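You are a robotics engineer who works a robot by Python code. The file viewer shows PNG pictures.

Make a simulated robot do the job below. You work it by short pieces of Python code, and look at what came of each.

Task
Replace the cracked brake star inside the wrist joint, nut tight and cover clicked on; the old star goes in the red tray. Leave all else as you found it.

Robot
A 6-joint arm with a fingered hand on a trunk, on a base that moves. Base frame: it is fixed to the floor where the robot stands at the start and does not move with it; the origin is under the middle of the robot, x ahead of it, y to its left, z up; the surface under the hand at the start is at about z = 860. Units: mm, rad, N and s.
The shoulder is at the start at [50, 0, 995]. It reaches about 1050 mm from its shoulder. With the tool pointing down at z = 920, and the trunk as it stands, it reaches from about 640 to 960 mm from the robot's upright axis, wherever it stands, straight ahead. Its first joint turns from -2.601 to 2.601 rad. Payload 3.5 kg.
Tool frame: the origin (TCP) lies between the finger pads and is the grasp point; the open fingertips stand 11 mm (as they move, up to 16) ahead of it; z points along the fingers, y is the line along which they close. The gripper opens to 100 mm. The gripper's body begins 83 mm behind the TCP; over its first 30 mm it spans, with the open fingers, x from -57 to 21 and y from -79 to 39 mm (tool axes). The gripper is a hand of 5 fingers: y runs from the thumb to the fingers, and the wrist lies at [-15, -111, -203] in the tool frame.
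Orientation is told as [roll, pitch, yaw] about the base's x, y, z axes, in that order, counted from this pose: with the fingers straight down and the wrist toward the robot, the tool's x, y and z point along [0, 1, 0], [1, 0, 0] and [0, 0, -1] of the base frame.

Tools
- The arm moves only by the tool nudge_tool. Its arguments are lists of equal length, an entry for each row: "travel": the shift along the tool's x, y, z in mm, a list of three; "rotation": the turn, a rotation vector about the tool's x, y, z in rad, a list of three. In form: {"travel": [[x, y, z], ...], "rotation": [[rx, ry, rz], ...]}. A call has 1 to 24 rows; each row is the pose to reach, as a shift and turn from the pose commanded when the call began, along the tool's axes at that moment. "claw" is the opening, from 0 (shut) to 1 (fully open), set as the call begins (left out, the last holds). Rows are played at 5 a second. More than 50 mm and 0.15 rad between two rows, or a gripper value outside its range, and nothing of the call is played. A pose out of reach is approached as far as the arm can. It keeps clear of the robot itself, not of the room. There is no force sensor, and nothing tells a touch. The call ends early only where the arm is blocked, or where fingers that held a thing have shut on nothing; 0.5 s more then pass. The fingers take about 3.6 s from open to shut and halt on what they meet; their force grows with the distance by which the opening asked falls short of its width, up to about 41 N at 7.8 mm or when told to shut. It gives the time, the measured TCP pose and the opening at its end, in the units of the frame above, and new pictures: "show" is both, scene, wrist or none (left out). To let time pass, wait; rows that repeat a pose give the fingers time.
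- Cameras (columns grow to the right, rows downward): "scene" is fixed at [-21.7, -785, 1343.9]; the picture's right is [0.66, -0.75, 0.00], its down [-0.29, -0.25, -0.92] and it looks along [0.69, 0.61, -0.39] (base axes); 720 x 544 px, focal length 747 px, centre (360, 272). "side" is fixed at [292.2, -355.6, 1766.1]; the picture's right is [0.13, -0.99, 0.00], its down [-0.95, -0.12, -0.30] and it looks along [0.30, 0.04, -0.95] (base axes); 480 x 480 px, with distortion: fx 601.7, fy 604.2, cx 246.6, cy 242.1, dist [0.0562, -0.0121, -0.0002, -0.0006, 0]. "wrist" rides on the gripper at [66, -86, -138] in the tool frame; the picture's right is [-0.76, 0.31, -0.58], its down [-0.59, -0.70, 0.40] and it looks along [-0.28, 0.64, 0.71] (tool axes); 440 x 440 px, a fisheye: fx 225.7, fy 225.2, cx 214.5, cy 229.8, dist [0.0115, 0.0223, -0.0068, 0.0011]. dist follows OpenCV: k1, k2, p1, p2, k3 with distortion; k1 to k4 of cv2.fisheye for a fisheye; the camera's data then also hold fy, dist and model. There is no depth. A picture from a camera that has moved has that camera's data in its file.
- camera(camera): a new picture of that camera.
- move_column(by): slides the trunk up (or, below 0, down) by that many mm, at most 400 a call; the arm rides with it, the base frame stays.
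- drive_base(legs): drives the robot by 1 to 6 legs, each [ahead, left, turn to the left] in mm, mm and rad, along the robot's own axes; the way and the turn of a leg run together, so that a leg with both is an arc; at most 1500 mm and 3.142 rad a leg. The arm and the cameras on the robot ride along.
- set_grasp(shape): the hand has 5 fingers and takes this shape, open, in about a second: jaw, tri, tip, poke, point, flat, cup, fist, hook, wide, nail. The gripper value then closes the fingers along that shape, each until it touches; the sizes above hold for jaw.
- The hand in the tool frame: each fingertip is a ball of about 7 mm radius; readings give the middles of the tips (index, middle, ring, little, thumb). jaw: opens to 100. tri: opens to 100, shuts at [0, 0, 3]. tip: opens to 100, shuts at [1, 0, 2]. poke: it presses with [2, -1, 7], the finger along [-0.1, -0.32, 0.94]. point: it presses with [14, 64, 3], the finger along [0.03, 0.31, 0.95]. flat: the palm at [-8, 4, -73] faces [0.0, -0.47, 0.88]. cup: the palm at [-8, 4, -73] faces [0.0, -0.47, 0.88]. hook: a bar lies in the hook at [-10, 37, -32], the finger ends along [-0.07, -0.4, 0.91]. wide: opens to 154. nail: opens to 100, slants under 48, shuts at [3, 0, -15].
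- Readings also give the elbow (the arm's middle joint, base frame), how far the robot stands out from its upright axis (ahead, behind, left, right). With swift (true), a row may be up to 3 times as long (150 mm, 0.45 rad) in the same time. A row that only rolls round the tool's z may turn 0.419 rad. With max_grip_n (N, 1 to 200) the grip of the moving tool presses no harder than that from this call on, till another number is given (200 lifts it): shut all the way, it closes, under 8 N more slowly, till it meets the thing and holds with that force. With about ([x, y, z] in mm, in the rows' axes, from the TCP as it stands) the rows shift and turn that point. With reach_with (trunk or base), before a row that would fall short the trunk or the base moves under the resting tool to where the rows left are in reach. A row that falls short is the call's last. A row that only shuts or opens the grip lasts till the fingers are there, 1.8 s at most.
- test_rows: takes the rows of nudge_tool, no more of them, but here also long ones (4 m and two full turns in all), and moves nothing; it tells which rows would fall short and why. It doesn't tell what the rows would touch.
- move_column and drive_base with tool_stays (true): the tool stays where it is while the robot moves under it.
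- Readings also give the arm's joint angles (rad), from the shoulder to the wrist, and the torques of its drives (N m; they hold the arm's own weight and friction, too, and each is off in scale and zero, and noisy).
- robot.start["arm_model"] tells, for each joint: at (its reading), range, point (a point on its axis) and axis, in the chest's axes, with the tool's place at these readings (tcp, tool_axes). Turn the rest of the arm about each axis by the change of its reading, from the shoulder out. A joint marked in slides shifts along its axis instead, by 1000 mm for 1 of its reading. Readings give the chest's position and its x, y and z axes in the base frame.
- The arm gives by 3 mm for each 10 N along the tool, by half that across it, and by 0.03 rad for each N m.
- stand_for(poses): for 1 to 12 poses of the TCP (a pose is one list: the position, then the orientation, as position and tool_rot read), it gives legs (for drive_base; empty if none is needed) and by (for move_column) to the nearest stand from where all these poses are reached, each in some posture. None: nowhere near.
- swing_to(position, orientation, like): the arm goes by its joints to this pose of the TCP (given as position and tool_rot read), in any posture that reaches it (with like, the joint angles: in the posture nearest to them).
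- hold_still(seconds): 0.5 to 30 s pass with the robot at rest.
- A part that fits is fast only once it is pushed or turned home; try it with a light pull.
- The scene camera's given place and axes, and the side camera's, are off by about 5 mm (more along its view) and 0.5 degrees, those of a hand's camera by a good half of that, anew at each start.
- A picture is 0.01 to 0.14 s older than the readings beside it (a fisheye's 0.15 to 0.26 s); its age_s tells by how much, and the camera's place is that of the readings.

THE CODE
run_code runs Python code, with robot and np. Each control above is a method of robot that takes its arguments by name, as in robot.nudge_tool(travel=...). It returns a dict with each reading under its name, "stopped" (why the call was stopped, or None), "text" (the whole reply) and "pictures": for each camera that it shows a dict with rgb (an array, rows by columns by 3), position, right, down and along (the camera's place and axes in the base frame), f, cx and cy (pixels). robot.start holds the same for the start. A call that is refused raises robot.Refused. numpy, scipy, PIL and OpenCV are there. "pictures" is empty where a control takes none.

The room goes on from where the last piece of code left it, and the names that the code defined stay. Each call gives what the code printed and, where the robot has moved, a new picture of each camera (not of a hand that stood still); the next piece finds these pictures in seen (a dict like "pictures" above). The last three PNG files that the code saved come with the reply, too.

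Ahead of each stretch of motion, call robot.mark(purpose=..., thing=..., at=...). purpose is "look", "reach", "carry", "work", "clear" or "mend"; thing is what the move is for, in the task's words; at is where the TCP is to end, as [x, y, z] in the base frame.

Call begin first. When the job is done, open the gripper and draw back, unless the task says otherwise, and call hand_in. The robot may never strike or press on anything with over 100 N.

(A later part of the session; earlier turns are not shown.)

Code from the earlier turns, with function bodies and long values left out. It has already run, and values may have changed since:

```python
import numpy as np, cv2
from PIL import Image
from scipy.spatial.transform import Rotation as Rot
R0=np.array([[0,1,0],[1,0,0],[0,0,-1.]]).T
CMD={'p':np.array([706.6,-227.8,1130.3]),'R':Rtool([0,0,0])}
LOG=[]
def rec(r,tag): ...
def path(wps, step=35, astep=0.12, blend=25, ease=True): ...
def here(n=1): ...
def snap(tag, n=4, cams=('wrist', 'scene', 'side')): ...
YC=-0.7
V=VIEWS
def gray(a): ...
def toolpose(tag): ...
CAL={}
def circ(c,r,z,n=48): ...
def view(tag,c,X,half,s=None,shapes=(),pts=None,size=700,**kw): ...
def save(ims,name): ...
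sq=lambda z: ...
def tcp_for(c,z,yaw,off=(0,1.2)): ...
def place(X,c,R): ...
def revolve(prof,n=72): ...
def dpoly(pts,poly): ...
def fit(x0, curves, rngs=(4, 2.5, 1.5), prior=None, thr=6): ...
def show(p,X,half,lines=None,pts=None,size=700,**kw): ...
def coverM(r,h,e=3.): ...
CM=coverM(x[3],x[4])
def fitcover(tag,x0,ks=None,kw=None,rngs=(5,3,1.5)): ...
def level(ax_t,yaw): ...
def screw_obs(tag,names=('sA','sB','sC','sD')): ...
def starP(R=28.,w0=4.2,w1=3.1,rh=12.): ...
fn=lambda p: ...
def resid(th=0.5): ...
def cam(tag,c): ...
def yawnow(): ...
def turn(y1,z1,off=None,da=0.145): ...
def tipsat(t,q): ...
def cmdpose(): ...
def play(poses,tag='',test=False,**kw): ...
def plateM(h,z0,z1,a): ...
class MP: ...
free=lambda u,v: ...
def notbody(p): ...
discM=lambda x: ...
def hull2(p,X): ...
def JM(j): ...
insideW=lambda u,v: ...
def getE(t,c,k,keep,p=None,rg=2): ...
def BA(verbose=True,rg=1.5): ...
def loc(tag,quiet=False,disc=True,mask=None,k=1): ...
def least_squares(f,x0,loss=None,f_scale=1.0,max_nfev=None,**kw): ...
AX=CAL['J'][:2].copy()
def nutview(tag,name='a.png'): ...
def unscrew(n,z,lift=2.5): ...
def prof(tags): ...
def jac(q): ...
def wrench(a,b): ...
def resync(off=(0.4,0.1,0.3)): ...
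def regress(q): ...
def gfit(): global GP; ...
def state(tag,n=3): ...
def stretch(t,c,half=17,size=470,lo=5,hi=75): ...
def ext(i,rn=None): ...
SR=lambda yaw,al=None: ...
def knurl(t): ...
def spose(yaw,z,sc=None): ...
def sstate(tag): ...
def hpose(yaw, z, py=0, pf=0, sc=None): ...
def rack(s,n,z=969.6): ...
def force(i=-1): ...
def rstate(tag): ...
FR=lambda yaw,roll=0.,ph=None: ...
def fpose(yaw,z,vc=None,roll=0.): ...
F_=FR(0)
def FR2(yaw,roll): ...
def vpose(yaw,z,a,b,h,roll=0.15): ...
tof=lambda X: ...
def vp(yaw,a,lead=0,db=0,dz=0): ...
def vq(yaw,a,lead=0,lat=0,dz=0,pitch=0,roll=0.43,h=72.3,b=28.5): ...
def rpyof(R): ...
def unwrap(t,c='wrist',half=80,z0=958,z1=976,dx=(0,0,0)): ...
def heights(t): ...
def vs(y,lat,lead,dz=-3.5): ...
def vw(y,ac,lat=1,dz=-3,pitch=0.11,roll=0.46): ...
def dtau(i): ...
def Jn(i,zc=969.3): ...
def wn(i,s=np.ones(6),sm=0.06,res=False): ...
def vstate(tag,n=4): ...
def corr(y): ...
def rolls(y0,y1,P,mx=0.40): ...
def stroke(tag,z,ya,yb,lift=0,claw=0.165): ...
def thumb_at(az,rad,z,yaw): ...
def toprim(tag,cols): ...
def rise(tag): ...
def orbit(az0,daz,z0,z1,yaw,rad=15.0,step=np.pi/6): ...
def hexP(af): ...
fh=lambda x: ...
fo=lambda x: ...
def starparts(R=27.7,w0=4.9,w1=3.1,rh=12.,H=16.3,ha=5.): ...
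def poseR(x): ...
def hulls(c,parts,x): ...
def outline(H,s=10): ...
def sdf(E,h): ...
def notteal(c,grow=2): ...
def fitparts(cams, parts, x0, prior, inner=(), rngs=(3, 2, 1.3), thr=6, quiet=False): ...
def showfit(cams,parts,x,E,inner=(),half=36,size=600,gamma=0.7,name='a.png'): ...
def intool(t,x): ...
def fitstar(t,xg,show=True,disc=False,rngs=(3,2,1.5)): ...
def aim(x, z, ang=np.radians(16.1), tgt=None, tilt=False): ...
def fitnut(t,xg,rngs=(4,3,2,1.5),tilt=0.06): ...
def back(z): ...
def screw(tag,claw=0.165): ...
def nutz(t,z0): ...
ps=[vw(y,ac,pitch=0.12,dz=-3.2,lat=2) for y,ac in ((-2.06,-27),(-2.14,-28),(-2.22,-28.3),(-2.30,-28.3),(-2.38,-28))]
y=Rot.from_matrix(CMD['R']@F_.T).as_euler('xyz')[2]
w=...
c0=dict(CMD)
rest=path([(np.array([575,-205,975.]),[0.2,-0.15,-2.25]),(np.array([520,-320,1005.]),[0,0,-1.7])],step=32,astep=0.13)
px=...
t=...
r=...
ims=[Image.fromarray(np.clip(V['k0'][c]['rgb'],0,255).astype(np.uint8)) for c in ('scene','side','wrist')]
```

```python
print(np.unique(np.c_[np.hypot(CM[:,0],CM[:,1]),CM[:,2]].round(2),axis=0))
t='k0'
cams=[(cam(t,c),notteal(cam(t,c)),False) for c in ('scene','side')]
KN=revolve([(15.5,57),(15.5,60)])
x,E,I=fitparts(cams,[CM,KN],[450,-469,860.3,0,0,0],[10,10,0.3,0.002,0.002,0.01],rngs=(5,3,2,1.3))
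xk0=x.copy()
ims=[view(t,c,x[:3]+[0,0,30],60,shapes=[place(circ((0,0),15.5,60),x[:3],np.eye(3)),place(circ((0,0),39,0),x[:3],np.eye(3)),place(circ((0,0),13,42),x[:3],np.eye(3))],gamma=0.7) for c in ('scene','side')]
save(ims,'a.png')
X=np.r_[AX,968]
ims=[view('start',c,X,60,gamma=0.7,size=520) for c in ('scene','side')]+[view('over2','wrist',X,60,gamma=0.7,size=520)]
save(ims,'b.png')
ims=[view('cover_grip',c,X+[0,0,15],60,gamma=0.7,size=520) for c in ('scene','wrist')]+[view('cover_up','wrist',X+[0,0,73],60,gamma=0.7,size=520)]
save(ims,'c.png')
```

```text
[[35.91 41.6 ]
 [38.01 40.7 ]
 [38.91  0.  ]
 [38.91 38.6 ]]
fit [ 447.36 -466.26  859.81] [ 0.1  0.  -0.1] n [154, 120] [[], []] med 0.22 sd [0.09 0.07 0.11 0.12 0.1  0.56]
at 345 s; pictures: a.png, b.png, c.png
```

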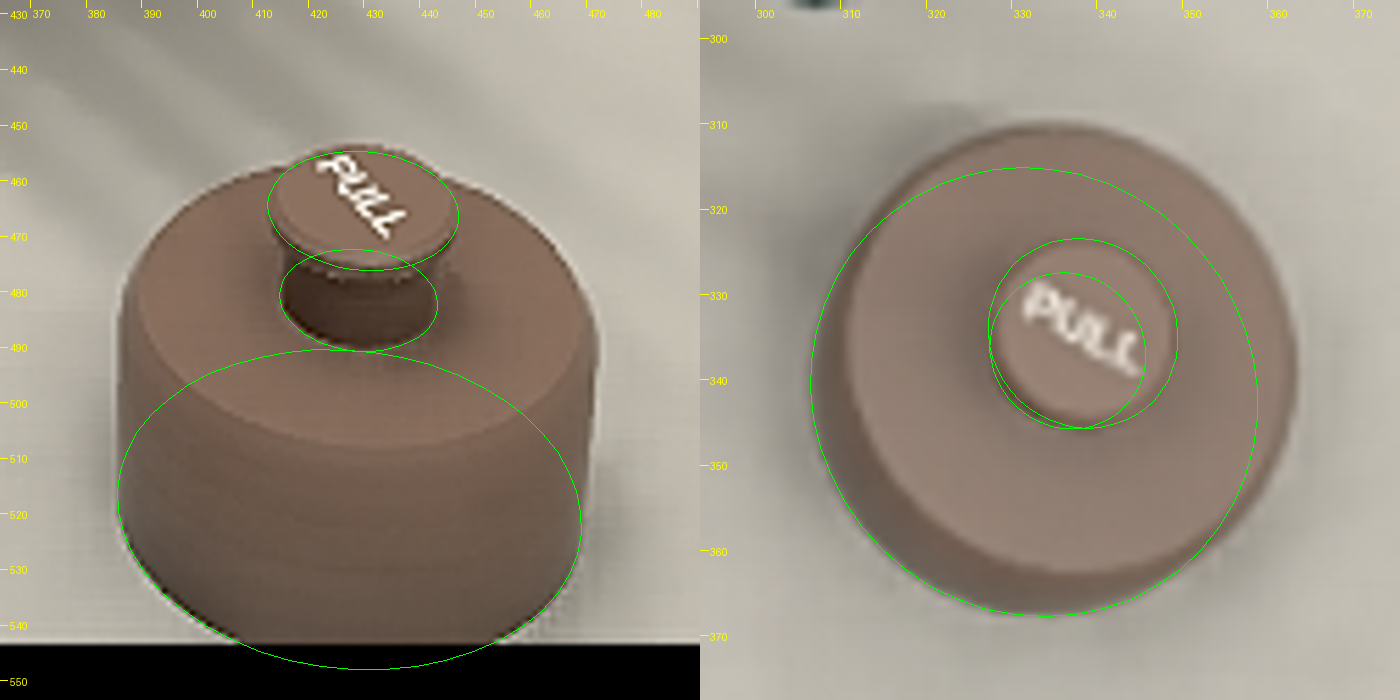

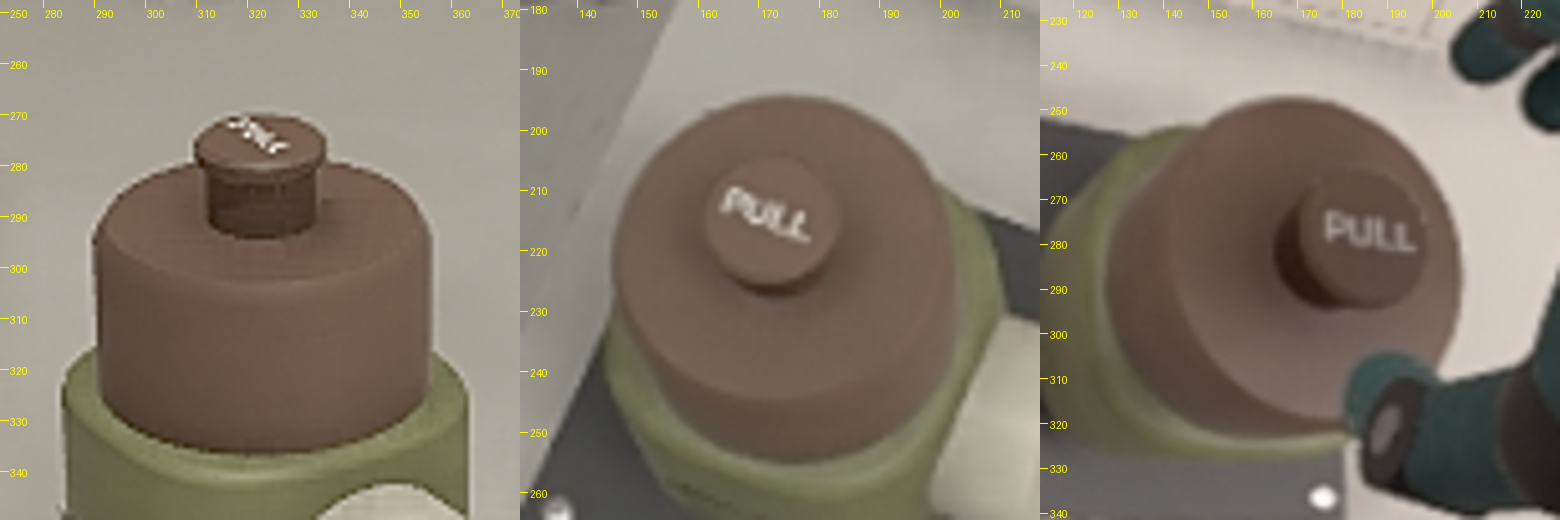

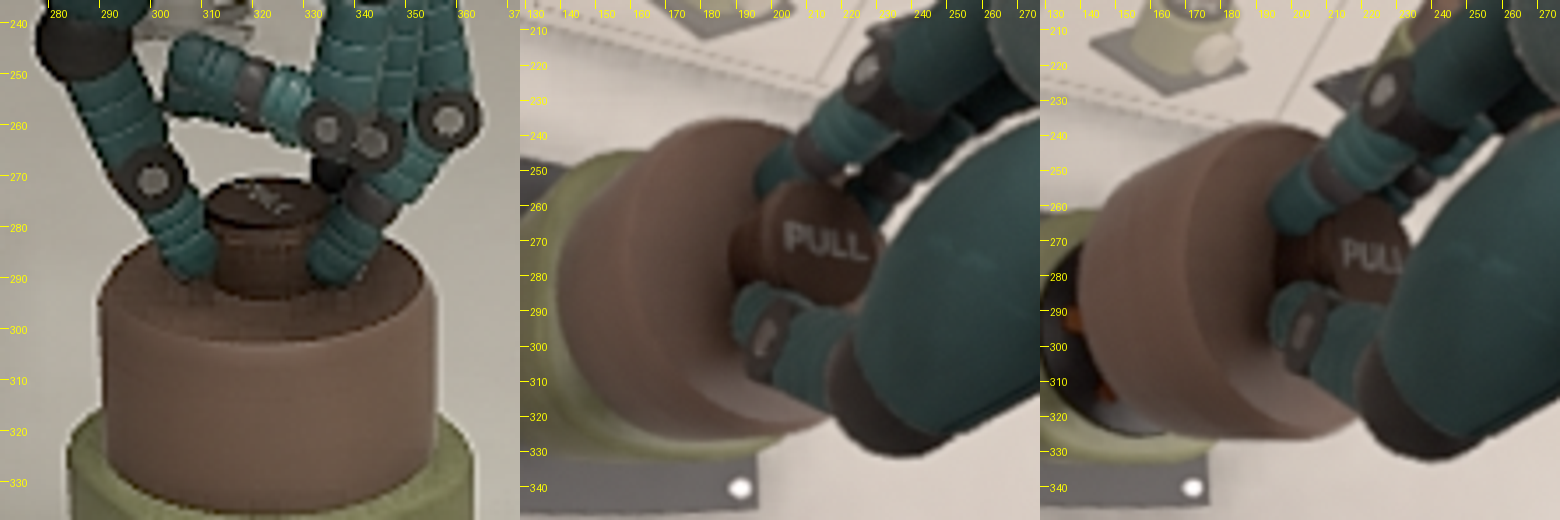

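```python
CK=xk0[:2].copy(); YK=-0.8
P=tcp_for(CK,914.0,YK,(0,1.0))
robot.mark(purpose='reach',thing='cover',at=P.round(1).tolist())
rec(robot.set_grasp(shape='tri'),'tri')
ps=path([(P+[8,18,58],[0,0,YK-0.05]),(P+[0,0,24],[0,0,YK])],step=35,astep=0.13)
print(len(ps))
play(ps+[ps[-1]],'over cover knob',claw=0.48)
snap('k1',4)
t='k1'; loc(t,disc=False)
cams=[(cam(t,c),notteal(cam(t,c)),False) for c in ('scene','wrist')]
x,E,I=fitparts(cams,[CM,KN],xk0,[10,10,0.3,0.002,0.002,0.01],rngs=(4,2,1.3))
intool(t,x); showfit(cams,[CM,KN],x+[0,0,0,0,0,0],E,half=70)
```

```text
145 tri t 345.8 stopped None 
  cmd [ 520. -320. 1005.] [ 0.   0.  -1.7] 
  pos [518.7, -319.4, 1004.2] [0.003, 0.0, -1.696] d [-1.3  0.6 -0.8] w 99.8 
  tips [[8.4, 57.3, -1.3], [-9.0, 59.2, 2.4], [-24.1, -13.4, -34.9], [-35.5, -13.3, -40.9], [8.6, -50.2, 6.0]] 
  q [0.714, 1.969, 0.0, 0.262, -0.525, -1.573, 0.88] tq [-2.41, 20.01, -0.74, 10.58, -0.41, 0.52, -0.07] chest [-51.1, 237.7, 922.4]
10
146 over cover knob t 348.3 stopped None 
  cmd [ 446.665 -465.544  938.   ] [ 0.   0.  -0.8] 
  pos [446.9, -466.6, 936.4] [0.003, 0.004, -0.797] d [ 0.235 -1.056 -1.6  ] w 48.2 
  tips [[7.8, 31.0, 3.7], [-9.0, 31.1, 4.0], [-24.0, -15.8, -40.7], [-34.0, -15.7, -49.0], [-0.5, -32.5, 2.1]] 
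  q [1.059, 1.862, 0.0, 0.283, 0.162, -1.241, -0.258] tq [-2.85, 21.03, -0.74, 7.4, 0.37, 0.88, 0.05] chest [-51.4, 237.3, 922.4]
loc k1 11 0 0 p [ 447.456 -466.674  937.771] -meas [0.472 0.005 1.237] [ 0.718 -0.552 -0.833] -cmd [ 0.791 -1.13  -0.229] [5.533 0.229 1.627]
fit [ 447.3  -466.4   859.79] [ 0.1 -0.5 -0.1] n [152, 157] [[], []] med 0.21 sd [0.07 0.05 0.07 0.11 0.19 0.55]
in tool: bottom [-0.21  0.02 77.98] axis deg [-0.2 -0.5] yaw rel 45.6
at 348 s; pictures: scene, wrist, side, a.png
```

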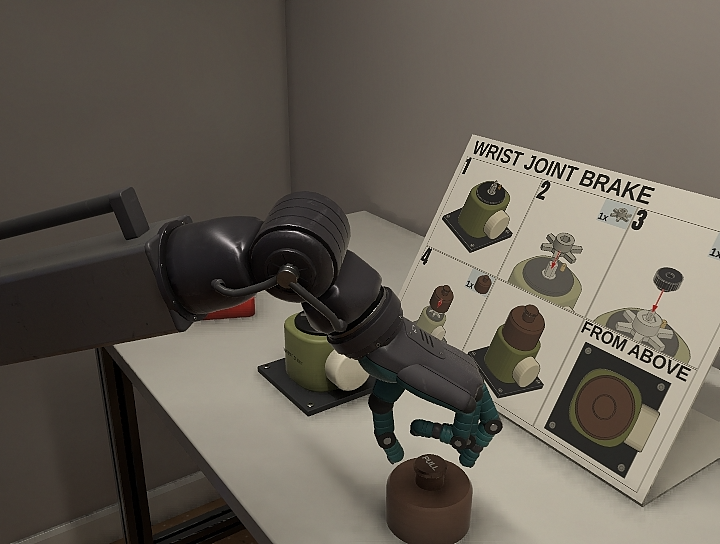

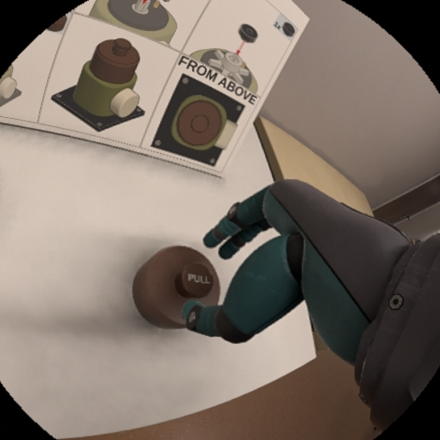

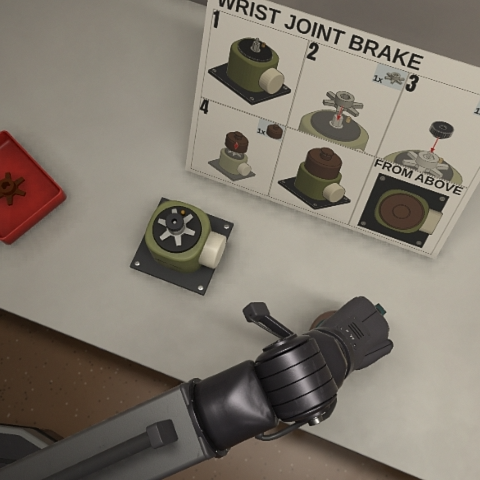

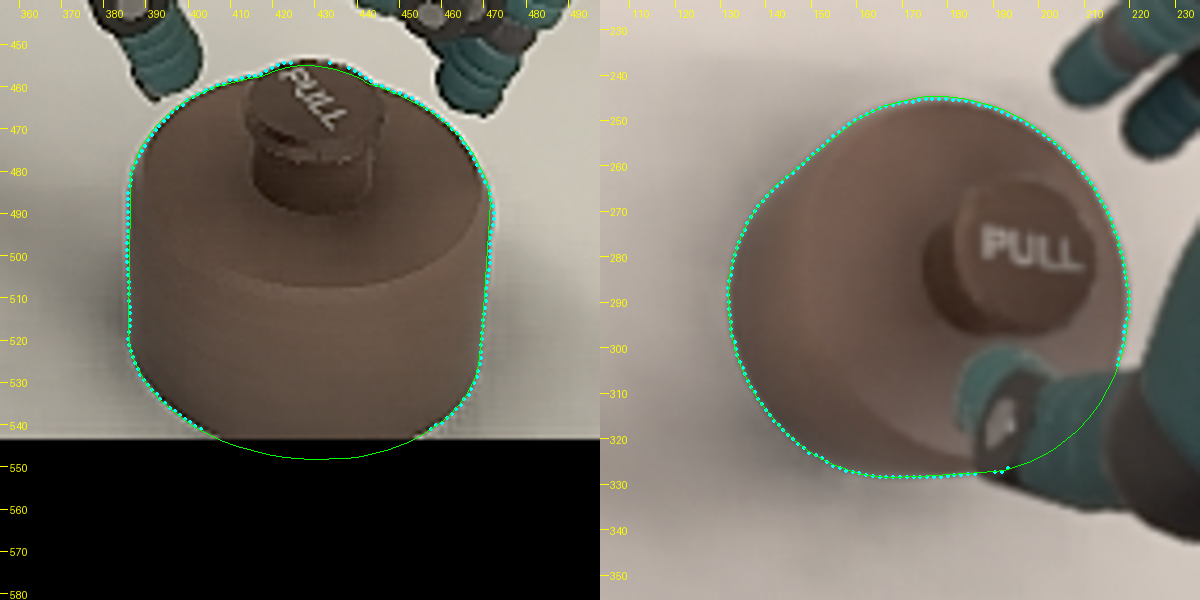

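```python
P=CMD['p'].copy(); P[2]=913.6
ps=path([(P,CMD['R'])],step=10)
play(ps,'at cover knob')
play(here(2),'grip cover',claw=0.185,max_grip_n=200)
print(force(-1))
snap('k2',4)
t='k2'; loc(t,disc=False)
cams=[(cam(t,c),notteal(cam(t,c)),False) for c in ('scene','wrist')]
x,E,I=fitparts(cams,[CM],xk0,[10,10,3,0.1,0.1,0.01],rngs=(4,2,1.3))
intool(t,x); showfit(cams,[CM],x,E,half=75)
```

```text
147 at cover knob t 349.4 stopped None 
  cmd [ 446.665 -465.544  913.6  ] [ 0.   0.  -0.8] 
  pos [446.1, -464.7, 913.7] [0.002, 0.004, -0.801] d [-0.565  0.844  0.1  ] w 48.2 
  tips [[7.8, 31.0, 3.7], [-9.0, 31.1, 4.0], [-24.0, -15.8, -40.7], [-34.0, -15.7, -49.0], [-0.5, -32.5, 2.1]] 
  q [1.059, 1.833, 0.0, 0.274, 0.162, -1.21, -0.262] tq [-1.99, 18.48, -0.69, 5.86, 0.34, 0.43, -0.02] chest [-51.5, 237.5, 922.5]
148 grip cover t 351.1 stopped None 
  cmd [ 446.665 -465.544  913.6  ] [ 0.   0.  -0.8] 
  pos [446.3, -466.0, 912.7] [0.002, 0.005, -0.801] d [-0.365 -0.456 -0.9  ] w 20.8 
  tips [[9.6, 15.5, 3.1], [-9.4, 15.7, 2.9], [-22.6, -17.5, -48.2], [-30.7, -17.2, -57.0], [-0.1, -16.6, 1.8]] 
  q [1.059, 1.833, 0.0, 0.276, 0.161, -1.211, -0.262] tq [-2.33, 19.6, -0.84, 5.79, 0.43, 0.67, 0.02] chest [-51.4, 237.4, 922.4]
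[-0.41   0.361 -2.248 -0.049 -0.164 -0.019]
loc k2 11 0 0 p [ 446.501 -465.132  913.205] -meas [0.485 0.582 0.399] [-0.058 -0.04   0.408] -cmd [-0.163  0.412 -0.395] [ 4.449  1.933 -1.29 ]
fit [ 446.65 -465.84  859.28] [ 0.2 -0.6 -0.1] n [124, 140] [[], []] med 0.20 sd [0.08 0.09 0.1  0.29 0.2  0.54]
in tool: bottom [-0.48  0.85 53.92] axis deg [-0.5 -0.5] yaw rel 45.8
at 351 s; pictures: scene, wrist, side, a.png
```

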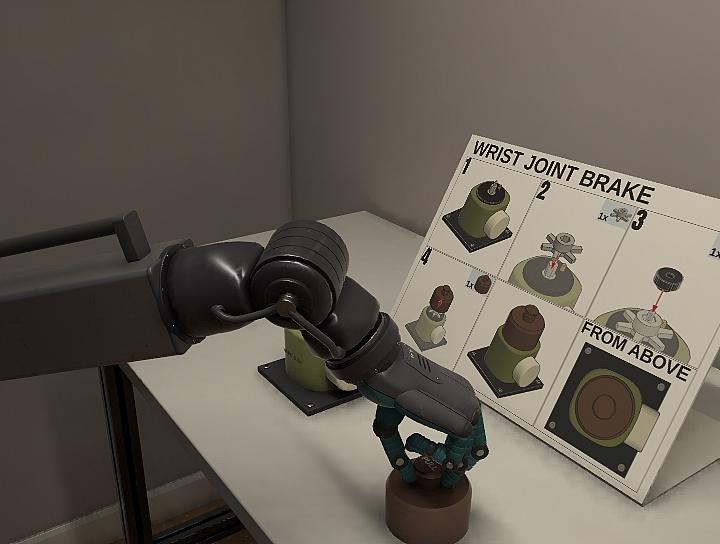

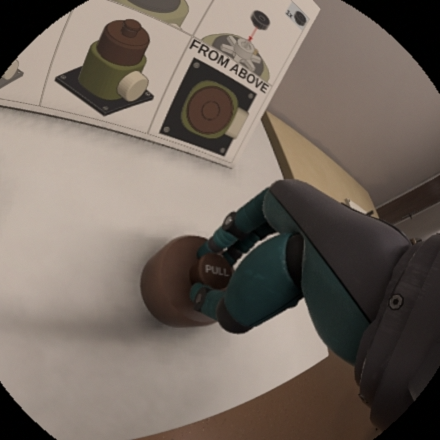

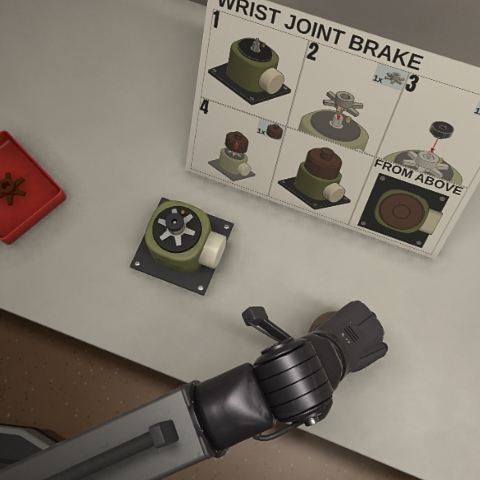

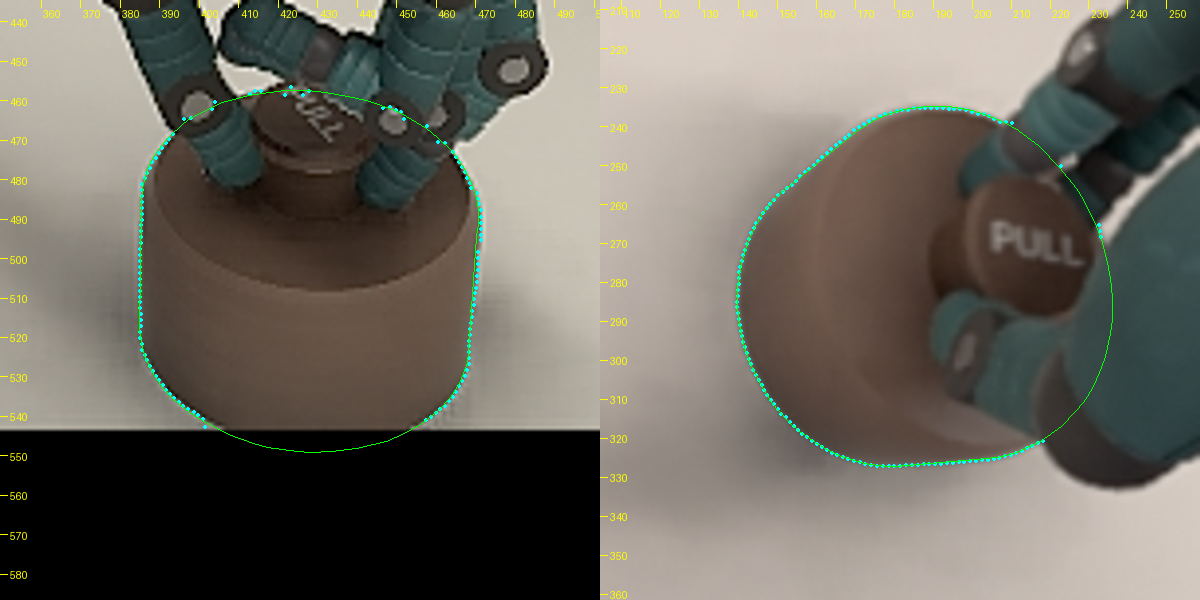

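```python
P=tcp_for(AX,1040.0,YC,(-0.4,0.85))
robot.mark(purpose='carry',thing='cover',at=[round(P[0],1),round(P[1],1),992.0])
p0=CMD['p'].copy()
ps=path([(p0+[0,0,45],[0,0,YK]),(P+[-42,-88,10],[0,0,YC-0.02]),(P+[-6,-12,8],[0,0,YC]),(P,[0,0,YC])],step=28,astep=0.12,blend=22)
ps=here(1)+[(p0+[0,0,5],CMD['R'].copy())]+ps
print(len(ps)); print(np.array([p for p,_ in ps]).round(0))
play(ps+[ps[-1]],'cover over joint',claw=0.15)
print(force(-1))
snap('k3',4)
t='k3'; loc(t,disc=False)
cams=[(cam(t,c),notteal(cam(t,c)),False) for c in ('scene','wrist')]
x,E,I=fitparts(cams,[CM],[*AX,986,0,0,0],[10,10,3,0.1,0.1,0.01],rngs=(5,3,2,1.3))
intool(t,x); showfit(cams,[CM],x,E,half=75)
```

```text
16
[[ 447. -466.  914.]
 [ 447. -466.  919.]
 [ 447. -466.  927.]
 [ 448. -462.  952.]
 [ 456. -447.  969.]
 [ 466. -425.  982.]
 [ 477. -403.  994.]
 [ 487. -382. 1007.]
 [ 498. -360. 1019.]
 [ 509. -338. 1032.]
 [ 519. -316. 1044.]
 [ 530. -293. 1049.]
 [ 542. -268. 1049.]
 [ 554. -244. 1048.]
 [ 562. -226. 1045.]
 [ 566. -219. 1040.]]
149 cover over joint t 355.0 stopped None 
  cmd [ 565.756 -218.638 1040.   ] [ 0.   0.  -0.7] 
  pos [565.2, -218.1, 1041.7] [0.004, 0.0, -0.7] d [-0.556  0.538  1.7  ] w 18.3 
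  tips [[9.7, 16.5, 3.5], [-8.8, 16.1, 4.2], [-22.9, -18.5, -55.7], [-31.8, -17.9, -62.6], [0.7, -17.3, 3.5]] 
  q [0.703, 2.054, 0.0, 0.215, 0.002, -1.405, 0.002] tq [-2.5, 18.52, -0.57, 13.5, 0.26, 0.9, 0.05] chest [-51.1, 237.7, 922.4]
[ 0.316 -0.134  0.565  0.041  0.029 -0.058]
loc k3 20 138 0 p [ 565.254 -217.942 1040.721] -meas [ 0.447  0.134 -0.475] [-2.118 -0.855 -1.698] -cmd [-0.501  0.695  0.721] [ 0.953 -3.956 -1.932]
fit [ 567.15 -216.2   986.47] [ 1.7 -2.7 -0.1] n [118, 133] [[], []] med 0.21 sd [0.08 0.1  0.1  0.26 0.19 0.55]
in tool: bottom [ 2.38  0.19 54.26] axis deg [-2.9 -0.8] yaw rel 40.1
at 355 s; pictures: scene, wrist, side, a.png
```

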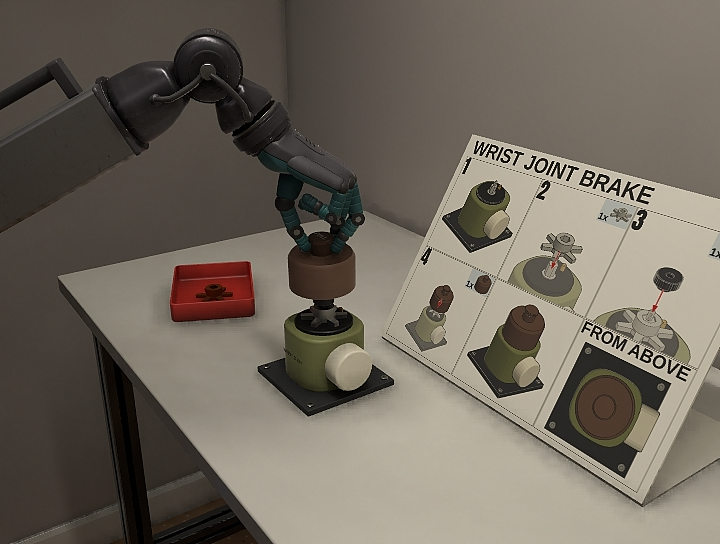

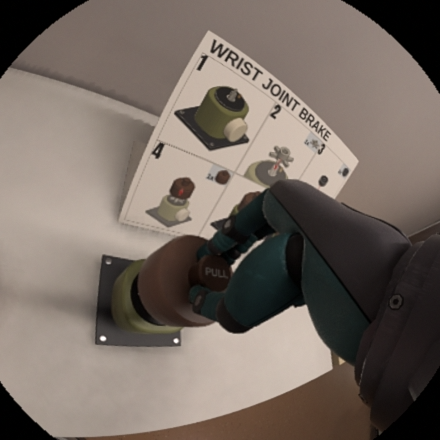

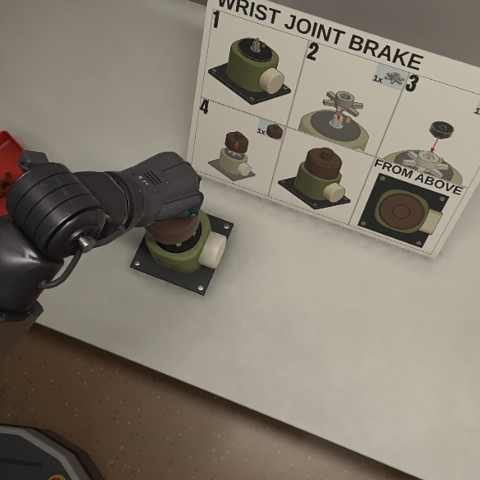

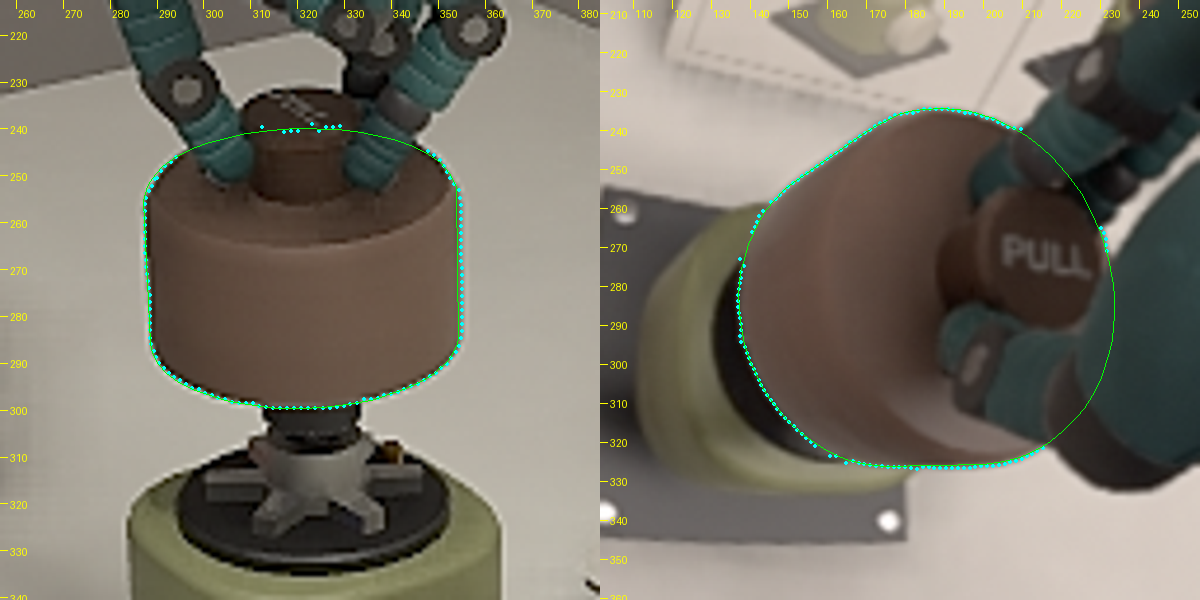

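```python
xk3=x.copy()
def keepc(t,c,x):
    p=cam(t,c); k=notteal(p,3); kn=hull2(p,place(revolve([(27,42),(30,70)]),x[:3],poseR(x)))
    return lambda u,v:k(u,v) and sdf(np.array([[u,v]]),kn)[0]>0
def fitc(t,x0,show_=True,rngs=(4,2.5,1.3),dl=True,disc=False):
    if dl: loc(t,disc=disc)
    x0=np.array(x0,float)
    cams=[(cam(t,c),keepc(t,c,x0),False) for c in ('scene','wrist')]
    x,E,I=fitparts(cams,[CM],x0,[10,10,5,0.1,0.1,0.01],rngs=rngs); intool(t,x)
    if show_: showfit(cams,[CM],x,E,half=70,size=700)
    return x
for t in ('over2','cover_grip'): print(t); fitc(t,[*AX,938,0,0,0],False,dl=(t=='cover_grip'))
xk3=fitc('k3',xk3,False,dl=False)
xx=xk3.copy(); xx[3:5]*=0.88
P,R=aim(xx,948.0,None,AX,tilt=True)
print(P,Rot.from_matrix(R@R0.T).as_euler('xyz'))
ps=path([(P+[0,0,18],R),(P,R)],step=12,astep=0.05,blend=6)
play(ps+[ps[-1]],'cover low over seat')
snap('k4',4)
xk4=fitc('k4',[*AX,948,0,0,0])
```

```text
over2
fit [ 565.95 -219.4   937.62] [-0.3  0.2  0.1] n [109, 94] [[], []] med 0.20 sd [0.11 0.11 0.13 0.3  0.25 0.56]
in tool: bottom [  1.75   5.8  100.99] axis deg [0.3 0. ] yaw rel 40.4
cover_grip
loc cover_grip 18 159 0 p [ 565.902 -219.15   991.726] -meas [ 0.442 -0.451 -0.001] [ 1.265 -0.201  0.004] -cmd [ 0.92   0.327 -1.574] [-1.46   2.013 -3.154]
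fit [ 565.92 -219.4   937.38] [-0.7  0.3  0.1] n [105, 120] [[], []] med 0.19 sd [0.09 0.11 0.12 0.3  0.21 0.55]
in tool: bottom [-0.05  0.2  54.35] axis deg [ 0.6 -0.2] yaw rel 40.4
fit [ 567.16 -216.2   986.41] [ 1.8 -2.6 -0.1] n [106, 119] [[], []] med 0.17 sd [0.08 0.12 0.12 0.31 0.2  0.55]
in tool: bottom [ 2.38  0.2  54.32] axis deg [-2.8 -0.7] yaw rel 40.1
[ 566.915 -220.486 1001.646] [-0.047  0.014 -0.7  ]
150 cover low over seat t 356.4 stopped None 
  cmd [ 566.915 -220.486 1001.646] [-0.047  0.014 -0.7  ] 
  pos [565.8, -220.2, 999.6] [-0.048, 0.014, -0.701] d [-1.115  0.286 -2.046] w 18.6 
  tips [[9.4, 15.8, 3.8], [-8.8, 16.1, 4.2], [-22.9, -18.5, -55.7], [-31.8, -17.9, -62.6], [0.1, -18.0, 1.9]] 
  q [0.689, 2.0, 0.0, 0.202, -0.049, -1.368, -0.007] tq [-2.15, 19.0, -1.02, 11.9, 0.22, 0.94, 0.02] chest [-51.1, 237.7, 922.4]
loc k4 19 155 0 p [ 567.019 -220.233 1002.693] -meas [1.112 0.313 2.702] [-0.784 -0.183 -0.24 ] -cmd [0.104 0.253 1.047] [-1.51   0.573 -0.665]
fit [ 567.53 -220.23  945.81] [ 0.1 -1.   1.4] n [106, 116] [[], []] med 0.33 sd [0.1  0.13 0.13 0.32 0.22 1.32]
in tool: bottom [ 3.06  1.13 56.79] axis deg [-3.5 -1.4] yaw rel 41.6
at 356 s; pictures: scene, wrist, side, a.png
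```

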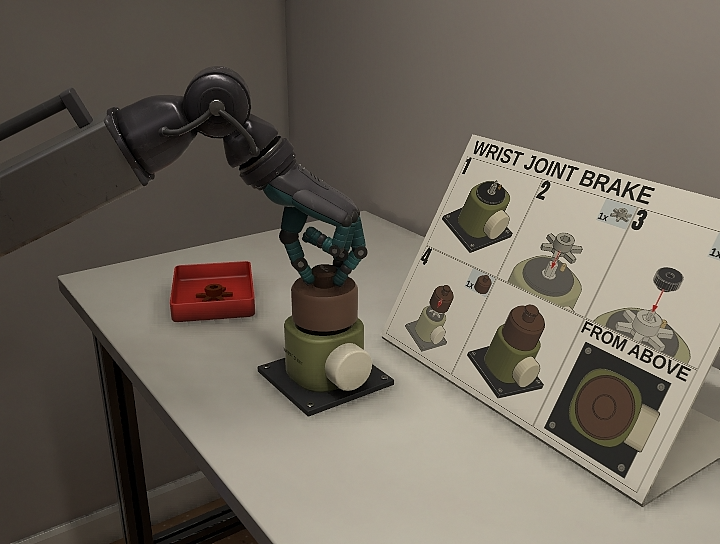

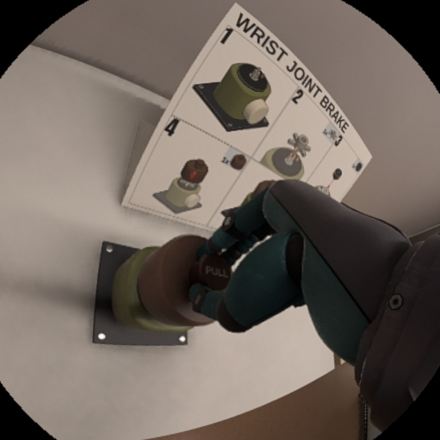

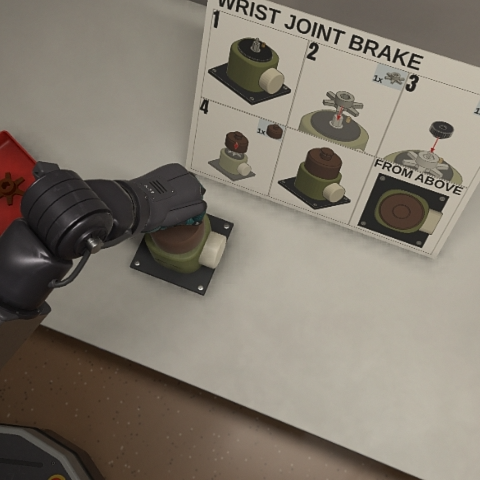

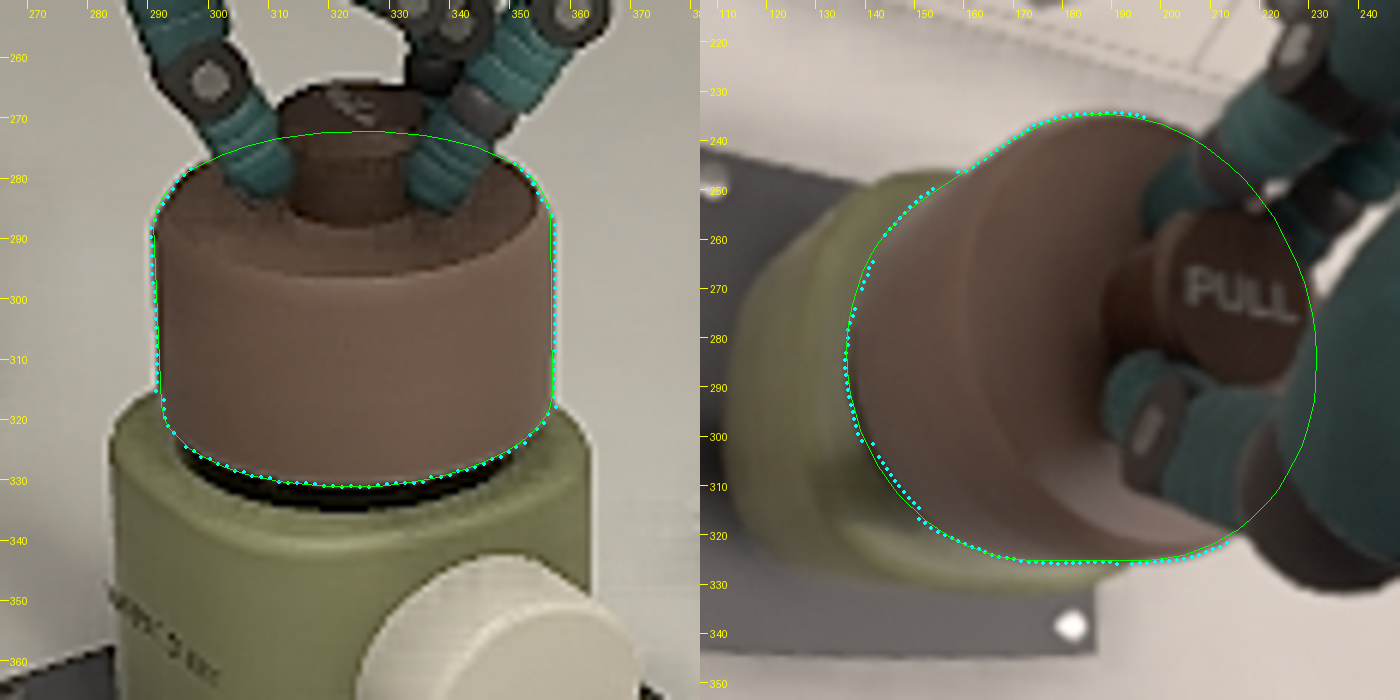

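```python
def locm(t,x,k=1):
    CAL['T'].pop(t,None); p=cam(t,'wrist'); h=hull2(p,place(CM,x[:3],poseR(x))); nt=notteal(p,3)
    return loc(t,disc=False,mask=lambda u,v:nt(u,v) and sdf(np.array([[u,v]]),h)[0]>4,k=k)
for t,x0 in (('cover_grip',np.array([*AX,937.5,0,0,0])),('k3',xk3),('k4',xk4)):
    CAL['T'].pop(t,None); print(t,toolpose(t)[0]); fitc(t,x0,False,dl=False,rngs=(2,1.3))
    locm(t,x0); x=fitc(t,x0,True,dl=False,rngs=(2,1.3))
```

```text
cover_grip [ 565.459 -218.696  991.723]
fit [ 565.42 -218.96  937.38] [-0.2  0.7  0. ] n [100, 120] [[], []] med 0.27 sd [0.09 0.11 0.12 0.3  0.22 0.55]
in tool: bottom [-0.03  0.13 54.34] axis deg [0.4 0.4] yaw rel 40.3
loc cover_grip 18 159 0 p [ 565.902 -219.15   991.726] -meas [ 0.443 -0.454  0.002] [ 1.264 -0.204  0.005] -cmd [ 0.92   0.327 -1.574] [-1.461  2.014 -3.155]
fit [ 565.93 -219.38  937.39] [-0.7  0.3  0.1] n [107, 120] [[], []] med 0.20 sd [0.09 0.11 0.11 0.29 0.2  0.56]
in tool: bottom [-0.03  0.2  54.33] axis deg [ 0.6 -0.3] yaw rel 40.4
k3 [ 564.807 -218.073 1041.193]
fit [ 566.66 -216.13  986.74] [ 2.4 -2.3 -0.3] n [98, 118] [[], []] med 0.17 sd [0.08 0.13 0.13 0.33 0.21 0.57]
in tool: bottom [ 2.44  0.14 54.46] axis deg [-3.1 -0.2] yaw rel 39.9
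loc k3 20 138 0 p [ 565.254 -217.942 1040.721] -meas [ 0.448  0.131 -0.472] [-2.12  -0.858 -1.698] -cmd [-0.501  0.696  0.721] [ 0.951 -3.955 -1.934]
fit [ 567.16 -216.18  986.44] [ 1.8 -2.6 -0.1] n [108, 119] [[], []] med 0.16 sd [0.08 0.12 0.12 0.3  0.2  0.55]
in tool: bottom [ 2.4   0.19 54.29] axis deg [-2.9 -0.7] yaw rel 40.1
k4 [ 565.908 -220.546  999.991]
fit [ 565.99 -220.62  946.21] [ 0.4 -0.4  1.5] n [104, 107] [[], []] med 0.26 sd [0.1  0.14 0.13 0.34 0.22 0.57]
in tool: bottom [ 2.56  0.85 53.71] axis deg [-3.3 -0.8] yaw rel 41.7
loc k4 19 155 0 p [ 567.019 -220.233 1002.693] -meas [1.112 0.313 2.702] [-0.784 -0.183 -0.24 ] -cmd [0.104 0.253 1.047] [-1.51   0.573 -0.665]
fit [ 567.52 -220.14  945.81] [ 0.3 -0.9  1.5] n [105, 115] [[], []] med 0.32 sd [0.09 0.13 0.12 0.32 0.22 0.57]
in tool: bottom [ 3.14  1.07 56.79] axis deg [-3.6 -1.3] yaw rel 41.7
at 356 s; pictures: a.png
```

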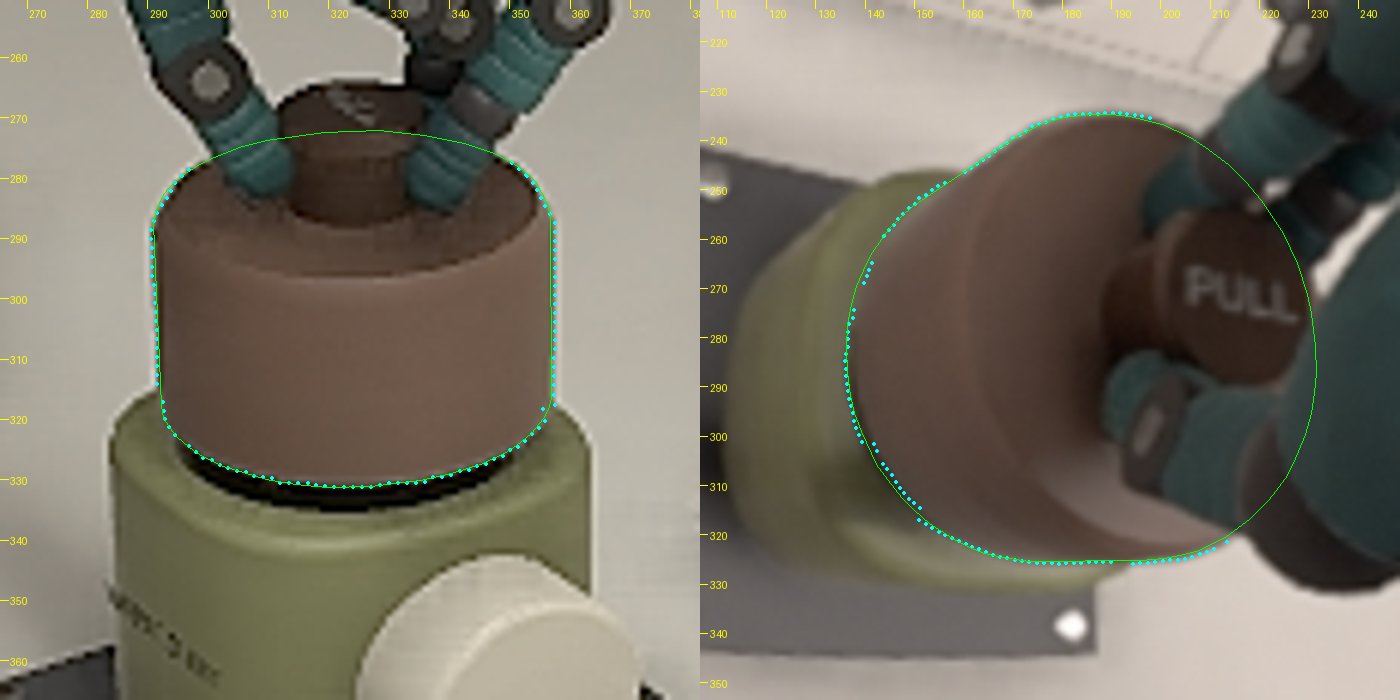

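```python
def fits(t,x0,pr=(1.0,1.0,5,0.02,0.02,0.01)):
    x0=np.array(x0,float); cams=[(cam(t,'scene'),keepc(t,'scene',x0),False)]
    x,E,I=fitparts(cams,[CM],x0,list(pr),rngs=(3,2,1.3)); d=x[:2]-AX; print(t,'lateral %.2f depth %.2f z %.2f'%(d@[0.693,-0.721],d@[0.721,0.693],x[2])); return x
fits('cover_grip',[*AX,937.5,0,0,0]); fits('k4',[566.4,-220.6,946.2,0,0,0])
p0=CMD['p'].copy(); R=CMD['R'].copy(); dxy=np.array([-0.8,1.15,0])
ps=[(p0+dxy+[0,0,-z],R) for z in (1.5,4,6.5,8.5,9.5,9.5,9.5)]
play(ps,'cover on seat'); print(force(-1))
snap('k5',4)
xk5=fitc('k5',[*AX,939,0,0,0]); fits('k5',xk5)
```

```text
fit [ 565.44 -220.19  938.06] [-0.4  0.3  0.1] n [106] [[]] med 0.22 sd [0.74 0.73 0.5  0.35 0.34 0.59]
cover_grip lateral 0.01 depth -0.99 z 938.06
fit [ 561.46 -226.17  949.3 ] [-0.6  0.4  0.1] n [106] [[]] med 0.14 sd [1.05 1.   0.67 0.37 0.37 0.58]
k4 lateral 1.56 depth -8.01 z 949.30
151 cover on seat t 358.3 stopped None 
  cmd [ 566.115 -219.336  992.146] [-0.047  0.014 -0.7  ] 
  pos [565.4, -219.6, 990.8] [-0.049, 0.014, -0.701] d [-0.715 -0.264 -1.346] w 17.5 
  tips [[9.4, 15.8, 3.8], [-9.1, 15.5, 4.4], [-22.9, -18.5, -55.7], [-31.8, -17.9, -62.6], [1.2, -18.1, 1.9]] 
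  q [0.688, 1.988, 0.0, 0.199, -0.051, -1.358, -0.005] tq [-1.64, 16.51, -0.89, 10.35, -0.18, 0.68, -0.02] chest [-51.2, 238.0, 922.4]
[-0.373 -1.06  -2.728 -0.086  0.011 -0.107]
loc k5 18 160 0 p [ 566.479 -219.135  991.53 ] -meas [0.82  0.232 0.268] [-0.322 -0.173 -0.915] -cmd [ 0.364  0.201 -0.617] [-1.478  1.729 -1.178]
fit [ 565.93 -219.21  937.49] [-0.3  0.2 -0. ] n [106, 117] [[], []] med 0.20 sd [0.09 0.12 0.12 0.31 0.21 0.55]
in tool: bottom [ 2.23  0.38 54.  ] axis deg [-2.4 -0.9] yaw rel 40.2
fit [ 565.33 -220.06  938.  ] [-0.2  0.6  0.1] n [106] [[]] med 0.21 sd [0.74 0.73 0.51 0.34 0.37 0.57]
k5 lateral -0.15 depth -0.99 z 938.00
at 358 s; pictures: scene, wrist, side, a.png
```

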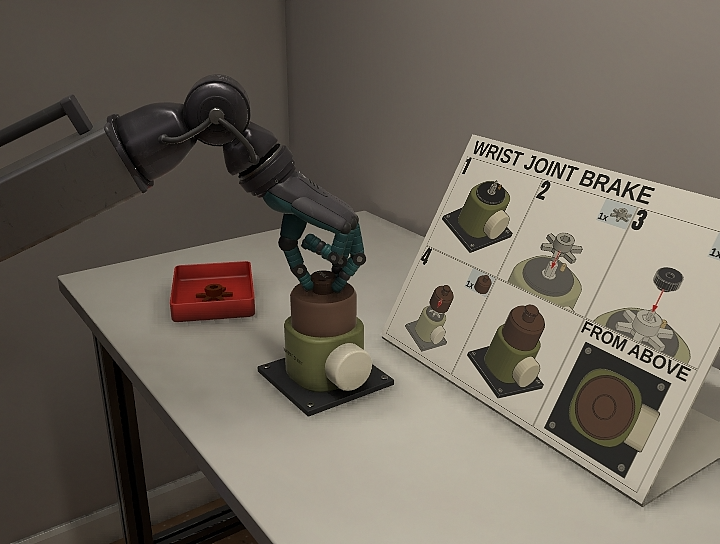

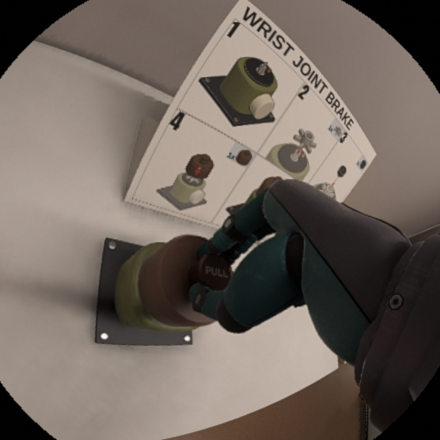

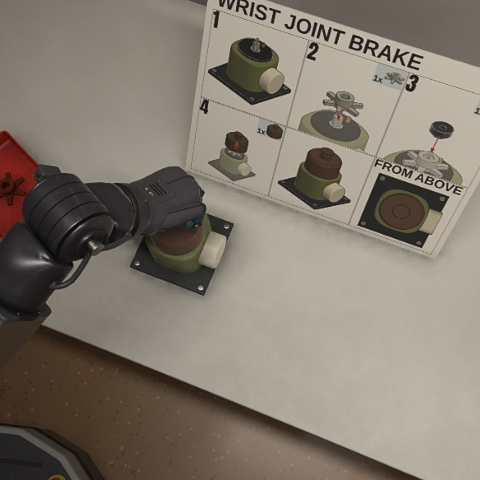

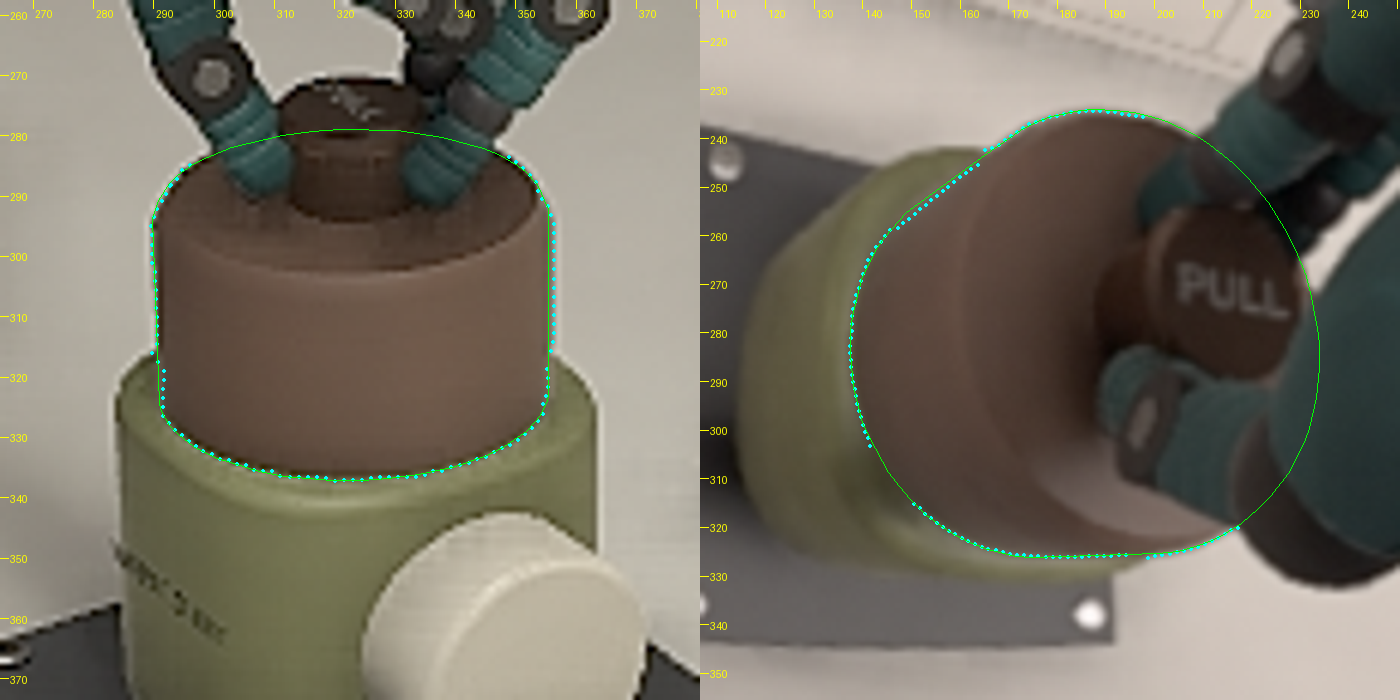

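```python
pS=CMD['p'].copy(); RS=CMD['R'].copy()
robot.mark(purpose='work',thing='cover',at=(pS+[0,0,-4]).round(1).tolist())
ps=[(pS+[0,0,-z],RS) for z in (2.5,5,7.5,9.5,10,10)]
play(ps,'press cover'); print(force(-1))
snap('k6',4)
xk6=fitc('k6',[*AX,937.5,0,0,0]); fits('k6',xk6)
```

```text
152 press cover t 360.0 stopped None 
  cmd [ 566.115 -219.336  982.146] [-0.047  0.014 -0.7  ] 
  pos [565.9, -217.6, 990.6] [-0.046, 0.007, -0.701] d [-0.215  1.736  8.454] w 18.2 
  tips [[9.3, 15.6, 3.6], [-8.6, 16.2, 4.6], [-22.9, -18.5, -55.7], [-31.8, -17.9, -62.6], [-0.1, -17.5, 1.1]] 
  q [0.688, 1.986, 0.0, 0.197, -0.049, -1.349, 0.0] tq [-3.53, 0.86, -0.83, -0.04, 0.23, -2.05, -0.21] chest [-52.1, 237.7, 922.0]
[ -0.19    2.012 -24.325  -0.168   0.085  -0.08 ]
loc k6 19 159 0 p [ 566.146 -218.261  991.346] -meas [ 0.531 -0.372  0.669] [-0.497 -0.826 -2.726] -cmd [0.031 1.074 9.199] [-4.346 -7.229 -3.63 ]
fit [ 565.95 -219.32  937.37] [-0.7  0.3  0. ] n [106, 114] [[], []] med 0.22 sd [0.09 0.12 0.12 0.32 0.21 0.55]
in tool: bottom [ 1.51  0.82 53.96] axis deg [-1.9 -0.5] yaw rel 40.3
fit [ 565.5  -220.01  937.85] [-0.4  0.5  0.1] n [105] [[]] med 0.19 sd [0.69 0.69 0.49 0.36 0.37 0.57]
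k6 lateral -0.08 depth -0.83 z 937.85
at 360 s; pictures: scene, wrist, side, a.png
```

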